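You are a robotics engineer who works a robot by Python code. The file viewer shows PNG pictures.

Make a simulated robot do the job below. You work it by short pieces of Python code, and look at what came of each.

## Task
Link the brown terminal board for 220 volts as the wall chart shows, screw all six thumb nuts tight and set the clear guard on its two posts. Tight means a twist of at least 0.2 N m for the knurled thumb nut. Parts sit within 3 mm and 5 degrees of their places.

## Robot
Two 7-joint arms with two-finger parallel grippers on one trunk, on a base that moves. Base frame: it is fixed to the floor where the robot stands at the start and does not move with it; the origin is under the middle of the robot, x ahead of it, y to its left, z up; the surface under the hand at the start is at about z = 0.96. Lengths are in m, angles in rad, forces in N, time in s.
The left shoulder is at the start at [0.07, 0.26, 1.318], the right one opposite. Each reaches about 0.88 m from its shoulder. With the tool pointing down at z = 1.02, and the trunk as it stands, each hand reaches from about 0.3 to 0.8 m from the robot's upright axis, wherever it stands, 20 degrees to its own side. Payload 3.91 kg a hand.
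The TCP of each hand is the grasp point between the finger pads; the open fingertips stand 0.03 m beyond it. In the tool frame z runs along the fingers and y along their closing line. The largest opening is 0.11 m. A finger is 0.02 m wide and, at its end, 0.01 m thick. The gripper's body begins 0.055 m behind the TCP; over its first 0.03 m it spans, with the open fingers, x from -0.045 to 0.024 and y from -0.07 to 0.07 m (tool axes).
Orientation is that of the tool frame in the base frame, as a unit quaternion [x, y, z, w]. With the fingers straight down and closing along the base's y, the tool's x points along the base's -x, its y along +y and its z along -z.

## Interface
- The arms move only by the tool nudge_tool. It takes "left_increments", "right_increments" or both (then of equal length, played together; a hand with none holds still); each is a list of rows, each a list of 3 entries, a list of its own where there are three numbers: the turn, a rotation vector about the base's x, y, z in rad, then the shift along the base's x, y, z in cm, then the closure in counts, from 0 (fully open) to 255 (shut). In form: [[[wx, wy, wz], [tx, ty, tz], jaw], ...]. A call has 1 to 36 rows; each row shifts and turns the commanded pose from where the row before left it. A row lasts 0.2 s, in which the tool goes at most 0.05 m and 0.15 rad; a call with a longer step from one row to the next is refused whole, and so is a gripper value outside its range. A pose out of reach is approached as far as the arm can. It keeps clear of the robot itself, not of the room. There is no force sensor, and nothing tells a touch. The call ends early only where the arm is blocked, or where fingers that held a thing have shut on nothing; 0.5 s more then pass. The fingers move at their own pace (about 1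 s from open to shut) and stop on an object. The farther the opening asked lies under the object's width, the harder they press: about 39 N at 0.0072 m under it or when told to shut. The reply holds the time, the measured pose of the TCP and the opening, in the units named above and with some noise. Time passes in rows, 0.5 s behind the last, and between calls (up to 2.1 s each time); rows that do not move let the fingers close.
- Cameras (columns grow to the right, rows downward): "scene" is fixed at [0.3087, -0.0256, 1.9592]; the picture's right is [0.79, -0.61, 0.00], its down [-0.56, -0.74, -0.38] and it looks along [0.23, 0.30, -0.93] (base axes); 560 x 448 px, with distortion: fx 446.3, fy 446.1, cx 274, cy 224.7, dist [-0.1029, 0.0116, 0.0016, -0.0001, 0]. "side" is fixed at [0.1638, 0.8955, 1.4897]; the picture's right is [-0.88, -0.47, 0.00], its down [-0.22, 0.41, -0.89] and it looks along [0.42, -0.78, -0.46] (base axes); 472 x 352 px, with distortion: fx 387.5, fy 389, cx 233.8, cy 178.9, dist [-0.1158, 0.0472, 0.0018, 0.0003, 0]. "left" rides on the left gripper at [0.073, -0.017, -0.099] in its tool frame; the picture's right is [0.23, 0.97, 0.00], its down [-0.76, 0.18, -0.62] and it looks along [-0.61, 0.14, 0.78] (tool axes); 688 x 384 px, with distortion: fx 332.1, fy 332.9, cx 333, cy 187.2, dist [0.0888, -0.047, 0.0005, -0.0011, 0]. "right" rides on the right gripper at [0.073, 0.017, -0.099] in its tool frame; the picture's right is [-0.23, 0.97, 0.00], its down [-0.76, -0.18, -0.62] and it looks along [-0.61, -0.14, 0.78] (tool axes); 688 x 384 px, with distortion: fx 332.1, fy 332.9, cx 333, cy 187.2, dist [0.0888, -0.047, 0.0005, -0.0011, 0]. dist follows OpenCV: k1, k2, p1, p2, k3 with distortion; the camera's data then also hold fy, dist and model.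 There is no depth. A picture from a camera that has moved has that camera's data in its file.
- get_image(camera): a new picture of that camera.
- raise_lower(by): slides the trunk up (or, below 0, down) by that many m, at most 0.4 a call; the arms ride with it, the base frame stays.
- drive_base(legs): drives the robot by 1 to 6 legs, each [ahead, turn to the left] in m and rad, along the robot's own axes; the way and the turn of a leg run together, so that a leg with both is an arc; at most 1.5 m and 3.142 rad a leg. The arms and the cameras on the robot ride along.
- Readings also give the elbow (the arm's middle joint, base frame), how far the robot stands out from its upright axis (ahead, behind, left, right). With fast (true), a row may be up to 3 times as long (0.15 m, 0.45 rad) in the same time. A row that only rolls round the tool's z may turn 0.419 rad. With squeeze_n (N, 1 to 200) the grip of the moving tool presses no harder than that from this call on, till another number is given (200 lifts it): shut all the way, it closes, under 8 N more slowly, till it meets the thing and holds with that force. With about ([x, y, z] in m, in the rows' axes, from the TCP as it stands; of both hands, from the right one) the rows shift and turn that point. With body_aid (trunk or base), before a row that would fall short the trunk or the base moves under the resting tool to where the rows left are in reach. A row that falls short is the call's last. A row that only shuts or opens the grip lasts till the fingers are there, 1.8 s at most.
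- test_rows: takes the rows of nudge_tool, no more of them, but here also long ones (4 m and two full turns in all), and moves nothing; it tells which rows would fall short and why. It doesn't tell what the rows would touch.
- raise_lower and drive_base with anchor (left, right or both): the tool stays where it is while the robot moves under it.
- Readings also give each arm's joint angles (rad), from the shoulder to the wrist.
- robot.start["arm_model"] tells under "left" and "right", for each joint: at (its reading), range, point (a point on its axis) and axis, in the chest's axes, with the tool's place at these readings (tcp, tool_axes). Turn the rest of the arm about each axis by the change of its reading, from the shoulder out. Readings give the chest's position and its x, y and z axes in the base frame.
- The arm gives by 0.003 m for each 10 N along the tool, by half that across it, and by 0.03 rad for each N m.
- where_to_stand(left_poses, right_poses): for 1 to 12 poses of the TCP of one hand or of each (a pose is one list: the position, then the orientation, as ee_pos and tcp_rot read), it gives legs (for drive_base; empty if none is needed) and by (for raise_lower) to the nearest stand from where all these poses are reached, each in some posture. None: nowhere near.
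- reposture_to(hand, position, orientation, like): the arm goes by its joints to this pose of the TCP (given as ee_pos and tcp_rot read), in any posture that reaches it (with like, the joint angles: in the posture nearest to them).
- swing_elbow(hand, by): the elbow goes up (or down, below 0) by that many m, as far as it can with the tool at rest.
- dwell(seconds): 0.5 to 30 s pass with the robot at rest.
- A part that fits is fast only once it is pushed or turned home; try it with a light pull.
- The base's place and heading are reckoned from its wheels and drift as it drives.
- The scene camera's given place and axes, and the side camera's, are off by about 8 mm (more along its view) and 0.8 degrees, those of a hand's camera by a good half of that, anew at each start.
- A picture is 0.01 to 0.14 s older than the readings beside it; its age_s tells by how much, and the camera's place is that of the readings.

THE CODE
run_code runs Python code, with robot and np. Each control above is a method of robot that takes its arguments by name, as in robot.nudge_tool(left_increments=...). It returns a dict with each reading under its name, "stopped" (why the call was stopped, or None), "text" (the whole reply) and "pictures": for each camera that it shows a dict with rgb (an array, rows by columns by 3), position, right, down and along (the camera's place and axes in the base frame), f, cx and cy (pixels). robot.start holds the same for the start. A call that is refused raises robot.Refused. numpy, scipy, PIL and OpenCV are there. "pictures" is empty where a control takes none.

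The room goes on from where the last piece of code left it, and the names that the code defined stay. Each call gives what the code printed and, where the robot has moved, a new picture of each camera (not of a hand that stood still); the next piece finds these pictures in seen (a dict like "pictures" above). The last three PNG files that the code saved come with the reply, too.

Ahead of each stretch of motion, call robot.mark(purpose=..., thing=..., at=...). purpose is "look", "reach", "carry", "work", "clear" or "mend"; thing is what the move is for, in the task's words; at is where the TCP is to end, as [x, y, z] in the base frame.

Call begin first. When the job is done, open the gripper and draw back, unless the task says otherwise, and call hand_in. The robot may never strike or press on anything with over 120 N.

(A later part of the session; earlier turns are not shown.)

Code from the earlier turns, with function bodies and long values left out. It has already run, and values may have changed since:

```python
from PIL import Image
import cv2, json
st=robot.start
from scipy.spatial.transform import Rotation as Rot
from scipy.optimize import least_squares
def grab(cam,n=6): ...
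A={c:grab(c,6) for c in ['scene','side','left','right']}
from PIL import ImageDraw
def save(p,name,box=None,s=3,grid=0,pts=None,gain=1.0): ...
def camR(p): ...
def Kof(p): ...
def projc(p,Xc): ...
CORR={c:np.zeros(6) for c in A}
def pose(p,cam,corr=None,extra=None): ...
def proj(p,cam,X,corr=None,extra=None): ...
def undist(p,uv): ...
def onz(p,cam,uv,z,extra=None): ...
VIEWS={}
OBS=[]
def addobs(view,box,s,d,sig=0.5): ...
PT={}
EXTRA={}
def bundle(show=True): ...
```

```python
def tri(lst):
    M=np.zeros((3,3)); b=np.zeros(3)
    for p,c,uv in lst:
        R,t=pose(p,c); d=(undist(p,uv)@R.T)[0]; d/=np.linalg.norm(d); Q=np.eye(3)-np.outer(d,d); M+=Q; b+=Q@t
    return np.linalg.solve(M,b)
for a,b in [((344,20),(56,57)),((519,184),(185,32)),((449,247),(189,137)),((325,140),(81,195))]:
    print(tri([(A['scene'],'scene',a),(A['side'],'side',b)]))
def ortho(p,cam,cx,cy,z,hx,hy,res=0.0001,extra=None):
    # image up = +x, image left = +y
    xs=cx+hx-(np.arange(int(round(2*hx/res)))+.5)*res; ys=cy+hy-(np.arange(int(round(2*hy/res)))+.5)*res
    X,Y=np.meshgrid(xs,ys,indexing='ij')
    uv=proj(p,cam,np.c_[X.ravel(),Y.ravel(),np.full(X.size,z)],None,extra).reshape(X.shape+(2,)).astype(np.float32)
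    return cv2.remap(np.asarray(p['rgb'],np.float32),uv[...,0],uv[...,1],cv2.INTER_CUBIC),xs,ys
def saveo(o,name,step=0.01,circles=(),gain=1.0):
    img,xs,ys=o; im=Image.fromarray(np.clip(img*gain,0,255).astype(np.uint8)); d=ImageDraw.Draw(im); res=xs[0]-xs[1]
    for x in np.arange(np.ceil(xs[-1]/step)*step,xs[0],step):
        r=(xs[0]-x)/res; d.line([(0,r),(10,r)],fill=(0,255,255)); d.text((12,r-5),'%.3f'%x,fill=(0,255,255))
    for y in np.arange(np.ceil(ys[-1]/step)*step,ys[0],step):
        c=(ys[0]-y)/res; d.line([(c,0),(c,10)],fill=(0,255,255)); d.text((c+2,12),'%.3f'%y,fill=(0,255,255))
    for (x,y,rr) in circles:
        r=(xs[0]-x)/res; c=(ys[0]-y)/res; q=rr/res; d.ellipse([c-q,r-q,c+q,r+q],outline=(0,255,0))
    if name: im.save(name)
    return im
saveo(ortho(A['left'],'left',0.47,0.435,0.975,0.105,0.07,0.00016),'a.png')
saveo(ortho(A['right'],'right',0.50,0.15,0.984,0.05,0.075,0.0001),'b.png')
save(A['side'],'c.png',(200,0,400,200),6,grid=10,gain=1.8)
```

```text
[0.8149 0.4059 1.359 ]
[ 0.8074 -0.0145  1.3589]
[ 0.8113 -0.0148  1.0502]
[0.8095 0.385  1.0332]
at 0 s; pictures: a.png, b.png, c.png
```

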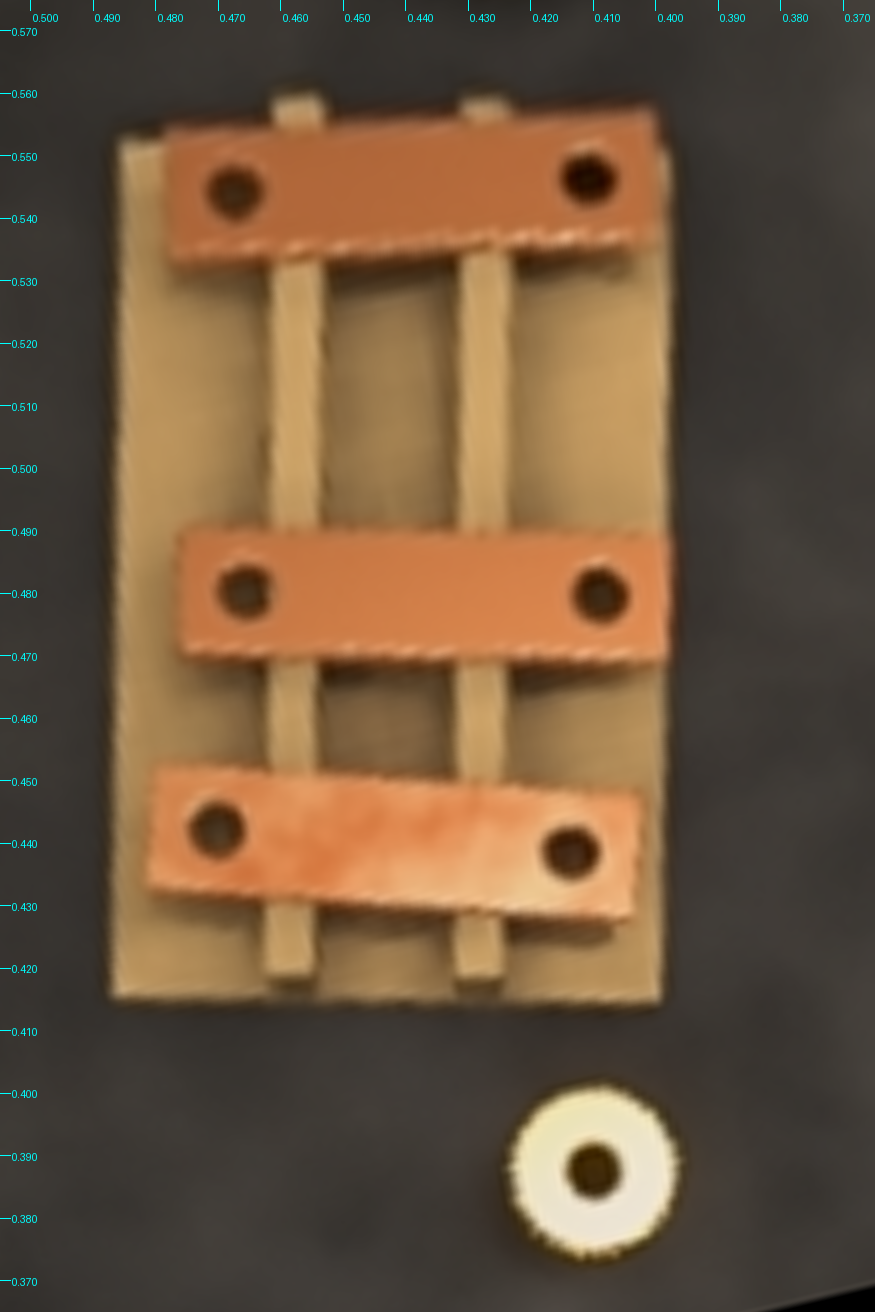

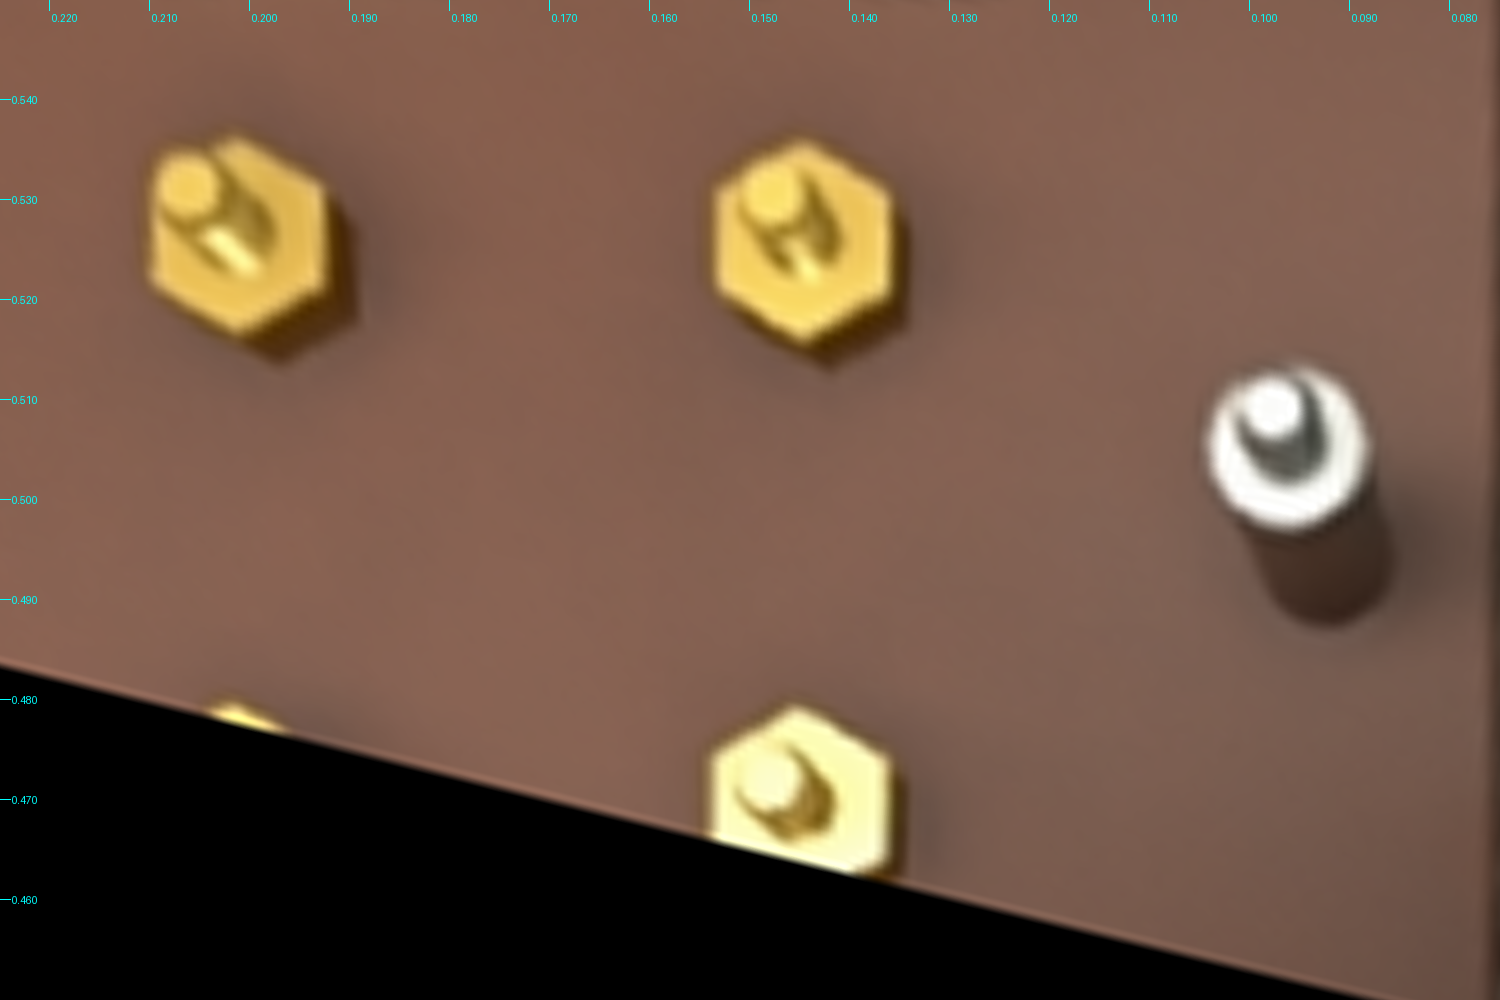

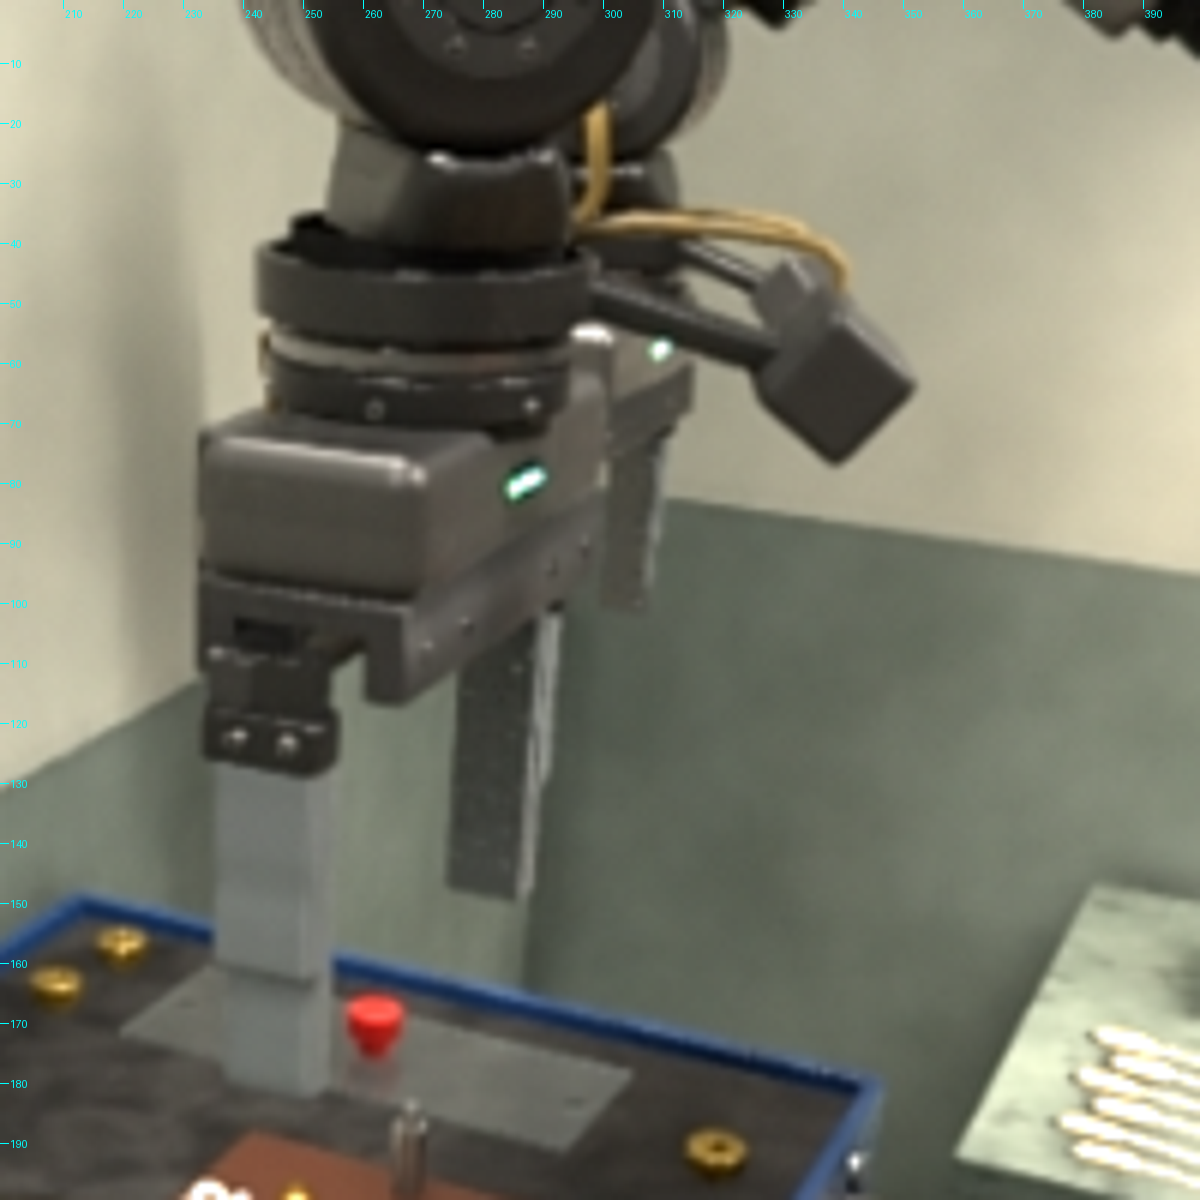

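```python
R0=Rot.from_quat([0,1,0,0])
def Ryaw(a): return Rot.from_rotvec([0,0,a])*R0
CMD={h:dict(p=np.array(st[h+'_ee_pos'],float),yaw=0.0,j=0.0) for h in('left','right')}
def jaw(w): return float(np.clip(255*(1-w/0.11),0,255))
LAST={'r':st}; LOG=[]
def rd(h,r=None):
    r=r or LAST['r']; R=Rot.from_quat(r[h+'_tcp_rot']); e=(R*Ryaw(CMD[h]['yaw']).inv()).as_rotvec()
    return np.array(r[h+'_ee_pos']),e
def report(h,r=None):
    r=r or LAST['r']; p,e=rd(h,r)
    print(h,'t',r['t'],'pos',p,'err mm',np.round((p-CMD[h]['p'])*1000,1),'yaw %.3f'%CMD[h]['yaw'],'roterr',e,'w',r[h+'_width'],'q',r[h+'_joint angles'],'chestz',r['chest position'][2],'STOP: %s'%r['stopped'] if r['stopped'] else '')
def mkrows(h,way,yaw=None,j=None,v=0.03,w=0.12,jspan=(0,1),yspan=(0,1),n=None,rnd=0.03,start=None):
    c=start or CMD[h]; pts=[c['p']]+[np.array(q,float) for q in way]
    dense=[pts[0]]
    for i in range(1,len(pts)-1):
        a,b,d=pts[i-1],pts[i],pts[i+1]; la=np.linalg.norm(b-a); ld=np.linalg.norm(d-b)
        s=b+(a-b)/la*min(rnd,la/2); e=b+(d-b)/ld*min(rnd,ld/2)
        for t in np.linspace(0,1,12): dense.append((1-t)**2*s+2*t*(1-t)*b+t*t*e)
    dense.append(pts[-1]); dense=np.array(dense)
    L=np.r_[0,np.cumsum(np.linalg.norm(np.diff(dense,axis=0),axis=1)+1e-12)]
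    yaw=c['yaw'] if yaw is None else yaw; j=c['j'] if j is None else j
    if n is None: n=int(np.ceil(max(1.3*L[-1]/v,1.3*abs(yaw-c['yaw'])/w/(yspan[1]-yspan[0]),2)))
    tt=np.linspace(0,1,401); vel=np.clip(np.minimum(tt,1-tt)/0.22,0,1); S=np.cumsum(vel); S=(S-S[0])/(S[-1]-S[0])
    u=np.interp(np.arange(n+1)/n,tt,S)
    P=np.array([np.interp(u*L[-1],L,dense[:,k]) for k in range(3)]).T
    Y=c['yaw']+(yaw-c['yaw'])*np.clip((u-yspan[0])/(yspan[1]-yspan[0]),0,1)
    J=c['j']+(j-c['j'])*np.clip((u-jspan[0])/(jspan[1]-jspan[0]),0,1)
    return [[[0.,0.,float(Y[i+1]-Y[i])],[float(x) for x in (P[i+1]-P[i])*100],int(round(J[i+1]))] for i in range(n)]
def after(c,rows):
    return dict(p=c['p']+np.sum([r[1] for r in rows],0)/100,yaw=c['yaw']+sum(r[0][2] for r in rows),j=rows[-1][2])
def run(h,rows,quiet=False,**kw):
    r=robot.nudge_tool(**{h+'_increments':rows},**kw); LAST['r']=r
    CMD[h]=after(CMD[h],rows); LOG.append((h,dict(CMD[h]),{k:v for k,v in r.items() if k!='pictures'}))
    if not quiet or r['stopped']: report(h,r)
    if r['stopped']: print(r['text']); raise RuntimeError('stopped')
    return r
def test(h,lst):
    c=CMD[h]; rows=[]; p=c['p']; y=c['yaw']
    for q,yy in lst:
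        rows.append([[0,0,float(yy-y)],[float(x) for x in (np.array(q)-p)*100],0]); p=np.array(q); y=yy
    r=robot.test_rows(**{h+'_increments':rows}); print(r['text']); return r
test('left',[((0.44,0.44,1.0),0),((0.44,0.44,1.08),0),((0.497,0.144,1.08),-1.57),((0.497,0.144,1.01),-1.57)])
test('left',[((0.66,0.43,0.99),0),((0.525,0.257,1.08),0),((0.525,0.257,1.02),0),((0.525,0.257,1.02),-2.5),((0.525,0.257,1.02),-5)])
test('right',[((0.745,-0.088,1.1),0),((0.745,-0.088,0.99),0),((0.525,0.144,1.1),0),((0.525,0.144,1.02),0),((0.525,0.144,1.02),-2.5),((0.525,0.144,1.02),-5)])
```

```text
left hand would fall short: row 3, 4 (row 3: joint 1, 2 at its end (1 is at the shoulder); short by 0.104 m and 0.541 rad; the last pose is in reach with the trunk moved by 0.05 m; with body_aid the robot looks for a place from which the rows are in reach)
left hand would fall short: row 1, 2, 3, 4, 5 (row 1: joint 1, 2 at its end (1 is at the shoulder); short by 0.083 m and 0.0 rad; another posture of the arm reaches the last pose; with body_aid the robot looks for a place from which the rows are in reach)
right hand would fall short: row 1, 2, 3, 4, 5, 6 (row 1: joint 3, 7 at its end (1 is at the shoulder); short by 0.186 m and 0.0 rad; no clear posture reaches the last pose from here; it does with the base 0.1 m ahead and 0.0 to the left; it does with the tool turned by [0.227, 0.122, 0.0] rad about the base axes; with body_aid the robot looks for a place from which the rows are in reach)
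at 0 s; pictures: scene, side
```

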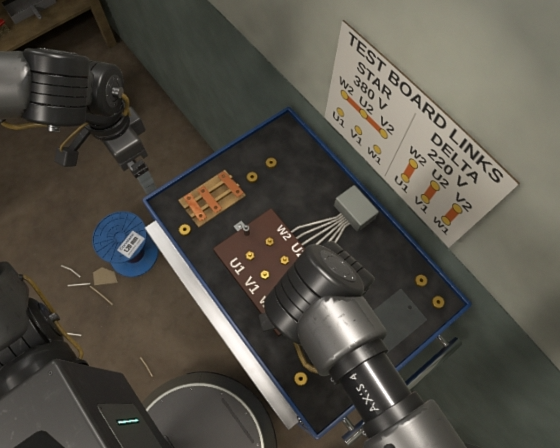

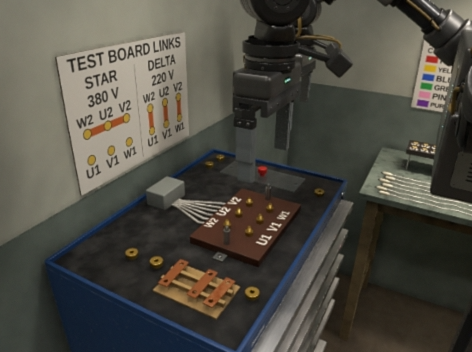

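```python
AM=st['arm_model']
def rodr(a,t):
    K=np.array([[0,-a[2],a[1]],[a[2],0,-a[0]],[-a[1],a[0],0]]); return np.eye(3)+np.sin(t)*K+(1-np.cos(t))*K@K
AMn={h:dict(at=np.array(AM[h]['at']),pt=np.array(AM[h]['point']),ax=np.array([np.array(a)/np.linalg.norm(a) for a in AM[h]['axis']]),tcp=np.array(AM[h]['tcp']),R=Rot.from_matrix(np.array(AM[h]['tool_axes']).T).as_matrix(),rg=np.array(AM[h]['range'])) for h in AM}
def fk(h,q,cz=1.318,cx=0.0,cy=0.0):
    m=AMn[h]; R=np.eye(3); t=np.array([cx,cy,cz]); P=[];Ax=[]
    for i in range(7):
        P.append(R@m['pt'][i]+t); Ax.append(R@m['ax'][i])
        Ri=rodr(m['ax'][i],q[i]-m['at'][i]); t=R@(m['pt'][i]-Ri@m['pt'][i])+t; R=R@Ri
    return R@m['tcp']+t,R@m['R'],np.array(P),np.array(Ax)
def ik5(h,p,q0,cz=1.318,cx=0,cy=0,it=150,center=True):
    # tool straight down, yaw free (joints 1-6); climbs to the largest margin from the joint ends
    q=np.array(q0,float); rg=AMn[h]['rg']
    for k in range(it):
        tp,R,P,Ax=fk(h,q,cz,cx,cy); e=np.r_[np.array(p)-tp,0.3*np.cross(R[:,2],[0,0,-1])[:2]]
        J=np.r_[np.cross(Ax,tp-P).T,0.3*Ax.T[:2]][:,:6]; Ji=J.T@np.linalg.inv(J@J.T+1e-5*np.eye(5))
        g=np.exp(-(q[:6]-rg[:6,0])*5)-np.exp(-(rg[:6,1]-q[:6])*5); g=g/max(np.abs(g).max(),0.1)
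        dq=Ji@e+((np.eye(6)-Ji@J)@g*0.06 if (center and k<it-8) else 0)
        q[:6]+=dq/max(1,np.abs(dq).max()/0.2)
    marg=np.minimum(q-rg[:,0],rg[:,1]-q)[:6]
    yaw=np.arctan2(-R[1,0],-R[0,0]); sg=np.sign(Ax[6,2]); q[6]=(q[6]-sg*yaw+np.pi)%(2*np.pi)-np.pi
    return q,np.linalg.norm(e),marg.min(),P[3]
qL=np.array(st['left_joint angles']); qR=np.array(st['right_joint angles'])
TL=dict(L1=(0.44,0.44,1.0),L3=(0.545,0.44,1.0),nA=(0.389,0.41,0.99),nC=(0.664,0.427,0.99),U1=(0.469,0.257,1.02),W2=(0.525,0.257,1.02),V1=(0.469,0.2,1.02),lk3=(0.497,0.144,1.02),lk3u=(0.497,0.144,1.08))
TR=dict(nD=(0.3925,-0.022,0.99),nE=(0.7475,-0.028,0.99),nF=(0.743,-0.089,0.99),nEu=(0.7475,-0.028,1.07),knob=(0.578,-0.053,1.0),W1=(0.469,0.144,1.02),V2=(0.525,0.144,1.02),V1=(0.469,0.2,1.02),U2=(0.525,0.2,1.02),g=(0.497,0.2,1.07))
for cz in(1.318,1.2,1.42):
  print('cz',cz)
  for h,T,q0 in(('left',TL,qL),('right',TR,qR)):
    for k,p in T.items():
        q,e,m,el=ik5(h,p,q0,cz); print(h,k,np.round(q,2),'e %.4f marg %.2f'%(e,m),np.round(el,2))
```

```text
cz 1.318
left L1 [-0.99  2.31  0.34  1.97 -0.73  0.09  2.5 ] e 0.0000 marg 0.16 [0.31 0.53 1.44]
left L3 [-1.14  2.49  0.43  1.57 -0.7   0.34  2.44] e 0.0000 marg 0.01 [0.36 0.48 1.42]
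left nA [-1.    2.3   0.32  2.17 -0.71 -0.08  2.62] e 0.0000 marg 0.16 [0.3  0.54 1.43]
left nC [-1.37  2.77  0.32  0.95 -0.54  0.75  2.46] e 0.0000 marg -0.21 [0.43 0.39 1.36]
left U1 [-1.17  2.63  0.77  2.03 -0.89  0.07  2.97] e 0.0000 marg -0.06 [0.39 0.43 1.43]
left W2 [-1.21  2.67  0.79  1.8  -0.91  0.18  2.84] e 0.0000 marg -0.11 [0.4  0.41 1.42]
left V1 [-1.24  2.73  0.9   2.01 -0.96  0.07  3.09] e 0.0000 marg -0.17 [0.41 0.39 1.42]
left lk3 [-1.31  2.85  1.02  1.84 -1.05  0.12  3.09] e 0.0000 marg -0.29 [0.43 0.34 1.4 ]
left lk3u [-1.21  2.83  1.1   1.88 -1.13  0.22  3.1 ] e 0.0000 marg -0.26 [0.42 0.35 1.44]
right nD [ 1.76 -0.04 -2.06  1.98 -1.04 -0.01 -2.75] e 0.0000 marg 0.36 [ 0.44 -0.22  1.38]
right nE [ 1.42 -0.37 -3.02  0.09 -0.29  1.3  -3.  ] e 0.0588 marg -0.45 [ 0.42 -0.13  1.27]
right nF [ 1.42 -0.25 -3.15  0.11 -0.06  1.31 -2.92] e 0.0203 marg -0.58 [ 0.43 -0.17  1.27]
right nEu [ 1.54 -0.35 -3.09  0.11 -0.12  1.42 -2.87] e 0.0360 marg -0.53 [ 0.43 -0.13  1.31]
right knob [ 1.73 -0.01 -2.12  1.28 -1.08  0.3   2.9 ] e 0.0000 marg 0.39 [ 0.45 -0.23  1.36]
right W1 [ 1.74 -0.44 -2.    1.16 -1.16  0.34 -3.08] e 0.0000 marg -0.04 [ 0.4  -0.07  1.36]
right V2 [ 1.72 -0.52 -2.17  0.85 -1.11  0.53  3.03] e 0.0000 marg -0.12 [ 0.38 -0.05  1.35]
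right V1 [ 1.74 -0.65 -2.15  0.85 -1.11  0.54 -3.13] e 0.0000 marg -0.25 [ 0.35 -0.01  1.35]
right U2 [ 1.74 -0.74 -2.62  0.65 -0.71  0.93 -2.94] e 0.0000 marg -0.34 [0.34 0.01 1.34]
right g [ 1.9  -0.68 -2.32  0.83 -0.93  0.8  -3.03] e 0.0000 marg -0.28 [ 0.34 -0.    1.39]
cz 1.2
left L1 [-0.69  2.27  0.42  2.03 -0.99  0.3   2.5 ] e 0.0000 marg 0.30 [0.25 0.54 1.38]
left L3 [-0.92  2.44  0.55  1.6  -0.99  0.46  2.35] e 0.0000 marg 0.13 [0.32 0.49 1.36]
left nA [-0.65  2.24  0.41  2.26 -0.98  0.19  2.67] e 0.0000 marg 0.25 [0.24 0.55 1.38]
left nC [-1.17  2.75  0.44  0.97 -0.88  0.82  2.24] e 0.0000 marg -0.19 [0.41 0.39 1.31]
left U1 [-0.95  2.56  0.93  2.08 -1.09  0.32  2.98] e 0.0000 marg 0.00 [0.35 0.45 1.38]
left W2 [-1.01  2.63  0.93  1.83 -1.12  0.38  2.82] e 0.0000 marg -0.06 [0.37 0.42 1.37]
left V1 [-1.03  2.67  1.06  2.06 -1.13  0.31  3.1 ] e 0.0000 marg -0.11 [0.38 0.41 1.37]
left lk3 [-1.11  2.81  1.16  1.88 -1.2   0.34  3.1 ] e 0.0000 marg -0.24 [0.4  0.36 1.35]
left lk3u [-1.    2.81  1.2   1.85 -1.25  0.47  3.06] e 0.0000 marg -0.24 [0.38 0.36 1.39]
right nD [ 2.08 -0.   -1.98  2.07 -0.98  0.26 -2.67] e 0.0000 marg 0.40 [ 0.41 -0.23  1.37]
right nE [ 1.59 -0.35 -3.1   0.11 -0.08  1.48 -2.84] e 0.0312 marg -0.53 [ 0.43 -0.13  1.21]
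right nF [ 1.6  -0.25 -3.13  0.13 -0.01  1.47 -2.89] e 0.0061 marg -0.57 [ 0.44 -0.17  1.21]
right nEu [ 1.72 -0.35 -3.07  0.13 -0.05  1.58 -2.82] e 0.0325 marg -0.51 [ 0.42 -0.13  1.26]
right knob [ 1.99 -0.01 -2.15  1.37 -1.07  0.52  2.96] e 0.0000 marg 0.39 [ 0.42 -0.23  1.34]
right W1 [ 2.06 -0.42 -2.01  1.25 -1.08  0.62 -2.98] e 0.0000 marg -0.02 [ 0.37 -0.08  1.35]
right V2 [ 2.03 -0.5  -2.19  0.98 -1.03  0.79 -3.14] e 0.0000 marg -0.10 [ 0.36 -0.06  1.33]
right V1 [ 2.08 -0.62 -2.15  0.99 -0.99  0.81 -2.98] e 0.0000 marg -0.22 [ 0.33 -0.02  1.33]
right U2 [ 2.06 -0.7  -2.51  0.79 -0.63  1.08 -2.84] e 0.0000 marg -0.30 [ 0.33 -0.    1.31]
right g [ 2.21 -0.65 -2.36  0.92 -0.71  1.07 -2.85] e 0.0000 marg -0.25 [ 0.31 -0.01  1.35]
cz 1.42
left L1 [-1.27  2.44  0.23  1.82 -0.41  0.    2.52] e 0.0000 marg -0.11 [0.36 0.5  1.48]
left L3 [-1.37  2.6   0.29  1.43 -0.41  0.3   2.53] e 0.0000 marg -0.21 [0.4  0.45 1.46]
left nA [-1.29  2.45  0.21  2.   -0.39 -0.18  2.59] e 0.0000 marg -0.14 [0.36 0.5  1.47]
left nC [-1.61  2.84  0.15  0.75 -0.19  0.78  2.7 ] e 0.0000 marg -0.46 [0.43 0.37 1.38]
left U1 [-1.36  2.73  0.61  1.89 -0.68 -0.06  2.92] e 0.0000 marg -0.21 [0.42 0.4  1.47]
left W2 [-1.39  2.77  0.64  1.67 -0.7   0.09  2.83] e 0.0000 marg -0.23 [0.43 0.38 1.46]
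left V1 [-1.41  2.82  0.73  1.87 -0.77 -0.06  3.03] e 0.0000 marg -0.26 [0.43 0.36 1.46]
left lk3 [-1.47  2.93  0.86  1.71 -0.87  0.01  3.03] e 0.0000 marg -0.36 [0.44 0.32 1.44]
left lk3u [-1.38  2.88  0.95  1.8  -0.98  0.06  3.07] e 0.0000 marg -0.32 [0.44 0.33 1.47]
right nD [ 1.48 -0.04 -2.09  1.78 -1.08 -0.2  -2.92] e 0.0000 marg 0.37 [ 0.44 -0.22  1.37]
right nE [ 1.3  -0.36 -2.76  0.1  -0.58  1.08  2.98] e 0.1014 marg -0.20 [ 0.41 -0.13  1.33]
right nF [ 1.28 -0.27 -2.98  0.11 -0.31  1.15 -3.14] e 0.0615 marg -0.41 [ 0.42 -0.16  1.32]
right nEu [ 1.4  -0.37 -2.96  0.09 -0.37  1.26 -3.07] e 0.0693 marg -0.40 [ 0.42 -0.13  1.36]
right knob [ 1.48 -0.04 -2.08  1.07 -1.08  0.15  2.74] e 0.0000 marg 0.36 [ 0.44 -0.22  1.37]
right W1 [ 1.44 -0.47 -2.    0.92 -1.2   0.13  3.01] e 0.0000 marg -0.07 [ 0.39 -0.06  1.37]
right V2 [ 1.47 -0.6  -2.38  0.61 -1.01  0.53  2.98] e 0.0000 marg -0.20 [ 0.37 -0.03  1.37]
right V1 [ 1.47 -0.73 -2.41  0.63 -0.99  0.55  3.13] e 0.0000 marg -0.33 [0.33 0.01 1.37]
right U2 [ 1.38 -0.79 -3.04  0.39 -0.44  1.   -2.75] e 0.0000 marg -0.48 [0.32 0.01 1.34]
right g [ 1.62 -0.74 -2.5   0.66 -0.88  0.73 -3.06] e 0.0000 marg -0.34 [0.34 0.01 1.41]
at 0 s; pictures: none, as the robot has not moved
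```

```python
qLn=np.array([qL[0]+np.pi-1.0,np.pi-qL[1],qL[2]+np.pi-0.8,2.0,0.7,0.2,0])
rng=np.random.default_rng(0); sols=[]
for i in range(40):
    q0=rng.uniform(AMn['left']['rg'][:,0],AMn['left']['rg'][:,1]); q,e,m,el=ik5('left',TL['V1'],q0,1.318,it=200)
    if e<1e-3 and m>0 and not any(np.abs(q-s)[:6].max()<0.3 for s in sols): sols.append(q); print(np.round(q,2),m,el)
for q0 in sols:
  for cz in(1.318,1.25):
    print('cz',cz)
    for k,p in list(TL.items())+[('L1u',(0.44,0.44,1.15))]:
        q,e,m,el=ik5('left',p,q0,cz); print(k,np.round(q,2),'e %.4f marg %.2f'%(e,m),np.round(el,2))
for th in(0.4,0.6):
    print('heading',th)
    for k,p in TR.items():
        pp=Rot.from_rotvec([0,0,-th]).apply(p)
        q,e,m,el=ik5('right',pp,qR,1.318); print(k,np.round(q,2),'e %.4f marg %.2f'%(e,m),np.round(el,2))
```

```text
[ 1.85  0.45 -2.14  2.   -1.07  0.05  3.07] 0.3983806162547605 [0.4137 0.3997 1.3978]
cz 1.318
L1 [ 1.83  1.07 -2.16  1.93 -1.19 -0.01  2.4 ] e 0.0000 marg 0.28 [0.27 0.58 1.35]
L3 [ 1.77  0.83 -2.16  1.49 -1.15  0.17  2.23] e 0.0000 marg 0.32 [0.34 0.52 1.36]
nA [ 1.8   1.1  -2.16  2.16 -1.19 -0.12  2.57] e 0.0000 marg 0.27 [0.26 0.59 1.35]
nC [ 1.61  0.42 -2.25  0.66 -1.15  0.53  1.92] e 0.0000 marg 0.31 [0.43 0.39 1.31]
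U1 [ 1.85  0.6  -2.15  2.02 -1.1   0.04  2.93] e 0.0000 marg 0.37 [0.39 0.45 1.39]
W2 [ 1.83  0.54 -2.15  1.78 -1.09  0.13  2.78] e 0.0000 marg 0.37 [0.4  0.43 1.39]
V1 [ 1.85  0.45 -2.14  2.   -1.07  0.05  3.07] e 0.0000 marg 0.40 [0.41 0.4  1.4 ]
lk3 [ 1.83  0.29 -2.12  1.84 -1.05  0.12  3.09] e 0.0000 marg 0.42 [0.43 0.34 1.4 ]
lk3u [ 1.98  0.29 -2.13  1.89 -1.05  0.24  3.12] e 0.0000 marg 0.42 [0.42 0.34 1.45]
L1u [ 2.34  1.01 -2.34  2.   -1.34  0.31  2.45] e 0.0000 marg 0.13 [0.24 0.57 1.46]
cz 1.25
L1 [ 2.07  1.06 -2.25  1.99 -1.26  0.12  2.44] e 0.0000 marg 0.20 [0.26 0.58 1.33]
L3 [ 1.96  0.83 -2.23  1.55 -1.21  0.27  2.26] e 0.0000 marg 0.26 [0.33 0.52 1.34]
nA [ 2.07  1.1  -2.24  2.23 -1.27  0.04  2.64] e 0.0000 marg 0.20 [0.25 0.59 1.33]
nC [ 1.76  0.44 -2.3   0.75 -1.22  0.58  1.93] e 0.0000 marg 0.25 [0.42 0.4  1.29]
U1 [ 2.04  0.6  -2.17  2.07 -1.11  0.19  2.97] e 0.0000 marg 0.36 [0.37 0.45 1.38]
W2 [ 2.    0.53 -2.18  1.83 -1.11  0.26  2.82] e 0.0000 marg 0.35 [0.39 0.43 1.38]
V1 [ 2.02  0.45 -2.14  2.05 -1.07  0.2   3.11] e 0.0000 marg 0.40 [0.39 0.4  1.39]
lk3 [ 2.    0.29 -2.13  1.89 -1.05  0.26  3.12] e 0.0000 marg 0.42 [0.41 0.34 1.39]
lk3u [ 2.14  0.29 -2.13  1.9  -1.05  0.4   3.13] e 0.0000 marg 0.42 [0.39 0.34 1.44]
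L1u [ 2.53  0.94 -2.4   1.96 -1.39  0.47  2.4 ] e 0.0000 marg 0.08 [0.23 0.55 1.43]
heading 0.4
nD [ 1.77  0.33 -2.16  2.36 -1.06 -0.22 -2.8 ] e 0.0000 marg 0.15 [ 0.43 -0.36  1.37]
nE [ 1.62  0.27 -2.22  0.75 -1.14  0.49  2.14] e 0.0000 marg 0.32 [ 0.44 -0.34  1.32]
nF [ 1.66  0.45 -2.18  0.95 -1.13  0.38  2.13] e 0.0000 marg 0.33 [ 0.42 -0.4   1.33]
nEu [ 1.79  0.29 -2.28  0.86 -1.19  0.58  2.18] e 0.0000 marg 0.27 [ 0.43 -0.35  1.38]
knob [ 1.79  0.59 -2.14  1.82 -1.09  0.07  2.76] e 0.0000 marg 0.37 [ 0.39 -0.45  1.37]
W1 [ 1.82  0.05 -2.09  1.73 -1.04  0.17 -3.06] e 0.0000 marg 0.43 [ 0.44 -0.25  1.4 ]
V2 [ 1.8   0.08 -2.11  1.55 -1.05  0.24  3.04] e 0.0000 marg 0.41 [ 0.44 -0.26  1.39]
V1 [ 1.8  -0.08 -2.08  1.52 -1.06  0.25 -3.11] e 0.0000 marg 0.32 [ 0.44 -0.2   1.39]
U2 [ 1.77 -0.07 -2.11  1.32 -1.07  0.33  2.99] e 0.0000 marg 0.33 [ 0.44 -0.21  1.38]
g [ 1.91 -0.07 -2.1   1.47 -1.05  0.39  3.12] e 0.0000 marg 0.33 [ 0.43 -0.21  1.43]
heading 0.6
nD [ 1.77  0.5  -2.25  2.54 -1.07 -0.36 -2.82] e 0.0000 marg -0.03 [ 0.41 -0.42  1.37]
nE [ 1.7   0.68 -2.16  1.16 -1.14  0.28  2.08] e 0.0000 marg 0.33 [ 0.38 -0.48  1.34]
nF [ 1.72  0.84 -2.15  1.27 -1.15  0.23  2.03] e 0.0000 marg 0.32 [ 0.34 -0.52  1.34]
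nEu [ 1.89  0.68 -2.24  1.23 -1.21  0.38  2.11] e 0.0000 marg 0.26 [ 0.37 -0.48  1.4 ]
knob [ 1.82  0.9  -2.16  2.01 -1.15 -0.03  2.63] e 0.0000 marg 0.32 [ 0.32 -0.54  1.36]
W1 [ 1.84  0.3  -2.12  1.96 -1.05  0.07 -3.11] e 0.0000 marg 0.42 [ 0.43 -0.35  1.4 ]
V2 [ 1.83  0.36 -2.13  1.8  -1.06  0.13  2.98] e 0.0000 marg 0.40 [ 0.43 -0.37  1.39]
V1 [ 1.83  0.17 -2.11  1.77 -1.04  0.15  3.14] e 0.0000 marg 0.43 [ 0.44 -0.3   1.4 ]
U2 [ 1.81  0.22 -2.13  1.61 -1.06  0.21  2.95] e 0.0000 marg 0.41 [ 0.44 -0.32  1.39]
g [ 1.94  0.2  -2.13  1.73 -1.05  0.28  3.08] e 0.0000 marg 0.42 [ 0.43 -0.31  1.44]
at 0 s; pictures: none, as the robot has not moved
```

```python
qt,e,m,el=ik5('left',(0.44,0.442,1.11),sols[0],1.318); print(qt,m)
for u in np.linspace(0,1,11):
    tp,R,P,Ax=fk('left',qL+(qt-qL)*u); print(round(u,1),tp,R[:,2],P[3])
```

```text
[ 2.2167  1.0435 -2.2972  2.004  -1.3058  0.2173  2.4452] 0.16023423397099124
0.0 [0.3585 0.4397 1.2874] [ 0.0025 -0.0001 -1.    ] [0.1212 0.5233 1.5866]
0.1 [0.3346 0.4908 1.2717] [ 0.0822 -0.0896 -0.9926] [0.0663 0.5612 1.549 ]
0.2 [0.3166 0.5193 1.2372] [ 0.1413 -0.1929 -0.971 ] [0.0308 0.5924 1.4972]
0.3 [0.3115 0.5245 1.1927] [ 0.1734 -0.2998 -0.9381] [0.0183 0.6159 1.4396]
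0.4 [0.32   0.5095 1.1484] [ 0.1734 -0.3959 -0.9018] [0.0289 0.6313 1.3854]
0.5 [0.3382 0.4811 1.1121] [ 0.1414 -0.4644 -0.8743] [0.059  0.6386 1.3429]
0.6 [0.3606 0.4482 1.0873] [ 0.0865 -0.4891 -0.8679] [0.1026 0.6381 1.3187]
0.7 [0.3829 0.4205 1.0742] [ 0.0267 -0.4569 -0.8891] [0.1516 0.6306 1.3161]
0.8 [0.4036 0.4067 1.0724] [-0.0165 -0.3614 -0.9323] [0.1975 0.617  1.3357]
0.9 [0.4229 0.4131 1.083 ] [-0.0264 -0.2051 -0.9784] [0.2325 0.5982 1.3748]
1.0 [0.44  0.442 1.11 ] [ 0.  0. -1.] [0.2502 0.5752 1.4284]
at 0 s; pictures: none, as the robot has not moved
```

```python
tgt=[0.44,0.4418,1.125]; y=np.radians(-3.5)
qt,e,m,el=ik5('left',tgt,sols[0],1.318); qt[6]+=y
robot.mark(purpose='reach',thing='first link',at=[0.44,0.4418,1.0])
r=robot.reposture_to(hand='left',position=tgt,orientation=[float(x) for x in Ryaw(y).as_quat()],like=[float(x) for x in qt]); LAST['r']=r
CMD['left']=dict(p=np.array(tgt),yaw=y,j=0)
print(r['text']); report('left')
B1=grab('left',4)
```

```text
t: 5.0
left_ee_pos: [0.4399, 0.4427, 1.1245]
left_tcp_rot: [0.03, 1.0, -0.004, 0.0]
left_width: 0.1102
left_joint angles: [2.29, 1.028, -2.351, 2.005, -1.295, 0.26, 2.382]
left_elbow: [0.2446, 0.5717, 1.4441]
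right_ee_pos: [0.4554, 0.0387, 1.2438]
right_tcp_rot: [0.0, 1.0, 0.001, 0.0]
right_width: 0.1099
right_joint angles: [2.203, -0.089, -1.785, 1.59, -1.279, 0.623, -3.011]
right_elbow: [0.3756, -0.1962, 1.5328]
trunk travel left (down, up): [-0.828, 0.112]
robot x, y, heading: [-0.0045, 0.0013, 0.001]
stands out: [0.502, 0.284, 0.656, 0.323]
chest position: [0.0012, -0.0005, 1.3179]
chest axes: [[1.0, 0.0, 0.0], [0.0, 1.0, -0.0003], [0.0, 0.0003, 1.0]]
left t 5.0 pos [0.4399 0.4427 1.1245] err mm [-0.1  0.9 -0.5] yaw -0.061 roterr [-0.008   0.0002  0.0011] w 0.1102 q [2.29, 1.028, -2.351, 2.005, -1.295, 0.26, 2.382] chestz 1.3179
at 5 s; pictures: scene, left, side
```

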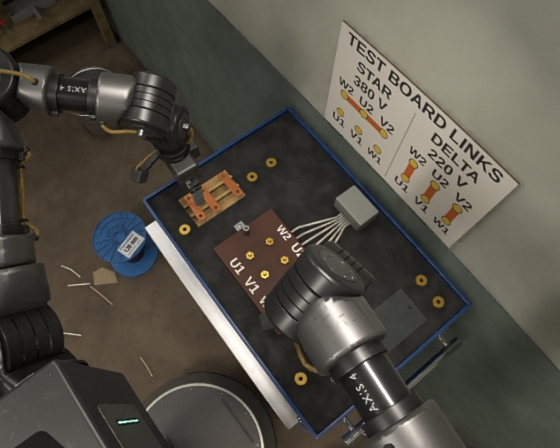

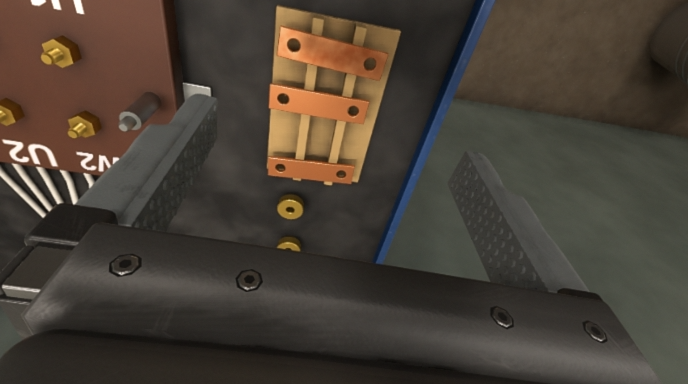

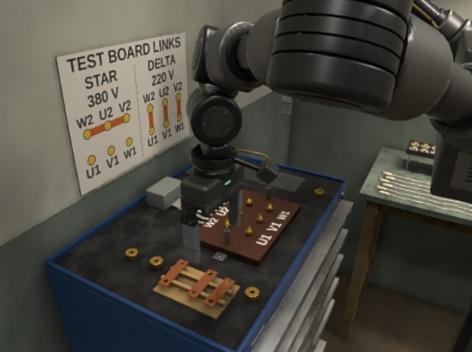

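```python
from scipy.ndimage import map_coordinates, gaussian_filter1d
def fitcircle(p,cam,c,z,r,band=0.0015,sign=0,arc=None,it=3,wts=(1,1,1),fixr=False,extra=None):
    # edge of a level circle; sign +1: brighter outside, -1: brighter inside
    c=np.array(c[:2],float); g=np.asarray(p['rgb'],float)@np.array(wts,float)/np.abs(wts).sum()
    th=np.linspace(0,2*np.pi,72,endpoint=False) if arc is None else np.asarray(arc)
    U=np.c_[np.cos(th),np.sin(th)]
    for k in range(it):
        rr=np.linspace(r-band,r+band,61); XY=c+U[:,None,:]*rr[None,:,None]
        uv=proj(p,cam,np.c_[XY.reshape(-1,2),np.full(XY.size//2,z)],None,extra)
        v=map_coordinates(g,[uv[:,1],uv[:,0]],order=3,mode='nearest').reshape(len(th),-1)
        d=gaussian_filter1d(v,2,axis=1,order=1); d=np.abs(d) if sign==0 else d*sign
        i=d.argmax(1); w=d.max(1); ok=(i>1)&(i<59)&(w>0.25*np.median(w))
        E=(c+U*rr[i][:,None])[ok]
        s=least_squares(lambda x:(np.linalg.norm(E-x[:2],axis=1)-(r if fixr else x[2]))*1000,np.r_[c,r],loss='cauchy',f_scale=0.12,x_scale=0.001)
        c=s.x[:2]; r=r if fixr else s.x[2]; band=max(band*0.7,0.001)
    return np.r_[c,z],r,np.median(np.abs(s.fun)),ok.mean()
def addcirc(view,name,r,sign,sig=0.25,band=0.002,c=None,**kw):
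    p,cam=VIEWS[view]; c0=PT[name] if c is None else np.array(c)
    X,rr,q,f=fitcircle(p,cam,c0,c0[2],r,band,sign,**kw)
    print(view,name,X,'d',np.round((X-c0)[:2]*1000,2),'r %.2f q %.2f f %.2f'%(rr*1000,q,f))
    OBS[:]=[o for o in OBS if not(o[0]==view and o[1]==name)]
    OBS.append((view,name,proj(p,cam,X)[0],sig))
VIEWS['left1']=(B1,'left')
for v in('left0','left1'):
    for k in['L1a','L1b','L2a','L2b','L3a','L3b']: addcirc(v,k,0.0045,1,wts=(1,0,0))
def mount(p,h,r):
    R=Rot.from_quat(r[h+'_tcp_rot']).as_matrix(); return R.T@(p['position']-np.array(r[h+'_ee_pos'])),R.T@camR(p)
print(mount(A['left'],'left',st)); print(mount(B1,'left',r)); print(mount(A['right'],'right',st))
print(B1['_r'].keys(), [q['position'] for q in B1['_all']], seen['left']['position'])
save(B1,'a.png',(0,0,230,180),6,grid=10,pts=proj(B1,'left',[PT[k] for k in['U1','W2','U2']]))
save(B1,'b.png',(165,80,245,160),10,grid=10,gain=1.8)
save(B1,'c.png',(430,135,510,215),10,grid=10,gain=2.2)
```

```text
left0 L1a [0.4421 0.4702 0.9749] d [0.4  0.13] r 4.43 q 0.06 f 1.00
left0 L1b [0.4385 0.4136 0.9749] d [0.25 0.16] r 4.35 q 0.08 f 1.00
left0 L2a [0.4802 0.4655 0.9749] d [0.36 0.31] r 4.35 q 0.11 f 1.00
left0 L2b [0.4797 0.4089 0.9749] d [0.45 0.12] r 4.44 q 0.07 f 1.00
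left0 L3a [0.5442 0.4674 0.9749] d [0.55 0.19] r 4.30 q 0.14 f 1.00
left0 L3b [0.5463 0.4107 0.9749] d [0.32 0.22] r 4.10 q 0.12 f 1.00
left1 L1a [0.4423 0.4709 0.9749] d [0.58 0.82] r 4.70 q 0.07 f 1.00
left1 L1b [0.4387 0.4137 0.9749] d [0.5 0.3] r 4.74 q 0.06 f 1.00
left1 L2a [0.4809 0.4662 0.9749] d [1.03 0.99] r 4.54 q 0.07 f 1.00
left1 L2b [0.4802 0.409  0.9749] d [0.92 0.23] r 4.59 q 0.04 f 1.00
left1 L3a [0.5454 0.4681 0.9749] d [1.77 0.86] r 4.52 q 0.06 f 1.00
left1 L3b [0.5478 0.4111 0.9749] d [1.77 0.55] r 4.51 q 0.06 f 1.00
(array([ 0.0728, -0.0159, -0.0986]), array([[ 0.2262, -0.7615, -0.6074],
       [ 0.9741,  0.1764,  0.1416],
       [-0.0006, -0.6237,  0.7817]]))
(array([ 0.0732, -0.0162, -0.1002]), array([[ 0.2257, -0.7615, -0.6076],
       [ 0.9742,  0.1752,  0.1423],
       [-0.0019, -0.6241,  0.7814]]))
(array([ 0.0738,  0.0164, -0.0992]), array([[-0.2263, -0.7614, -0.6076],
       [ 0.9741, -0.176 , -0.1422],
       [ 0.0013, -0.624 ,  0.7814]]))
dict_keys(['stopped', 'text', 'taken', 'pictures']) [array([0.3659, 0.4317, 1.2248]), array([0.3659, 0.4317, 1.2248]), array([0.3659, 0.4317, 1.2248]), array([0.3659, 0.4317, 1.2248])] [0.3659 0.4317 1.2248]
at 5 s; pictures: a.png, b.png, c.png
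```

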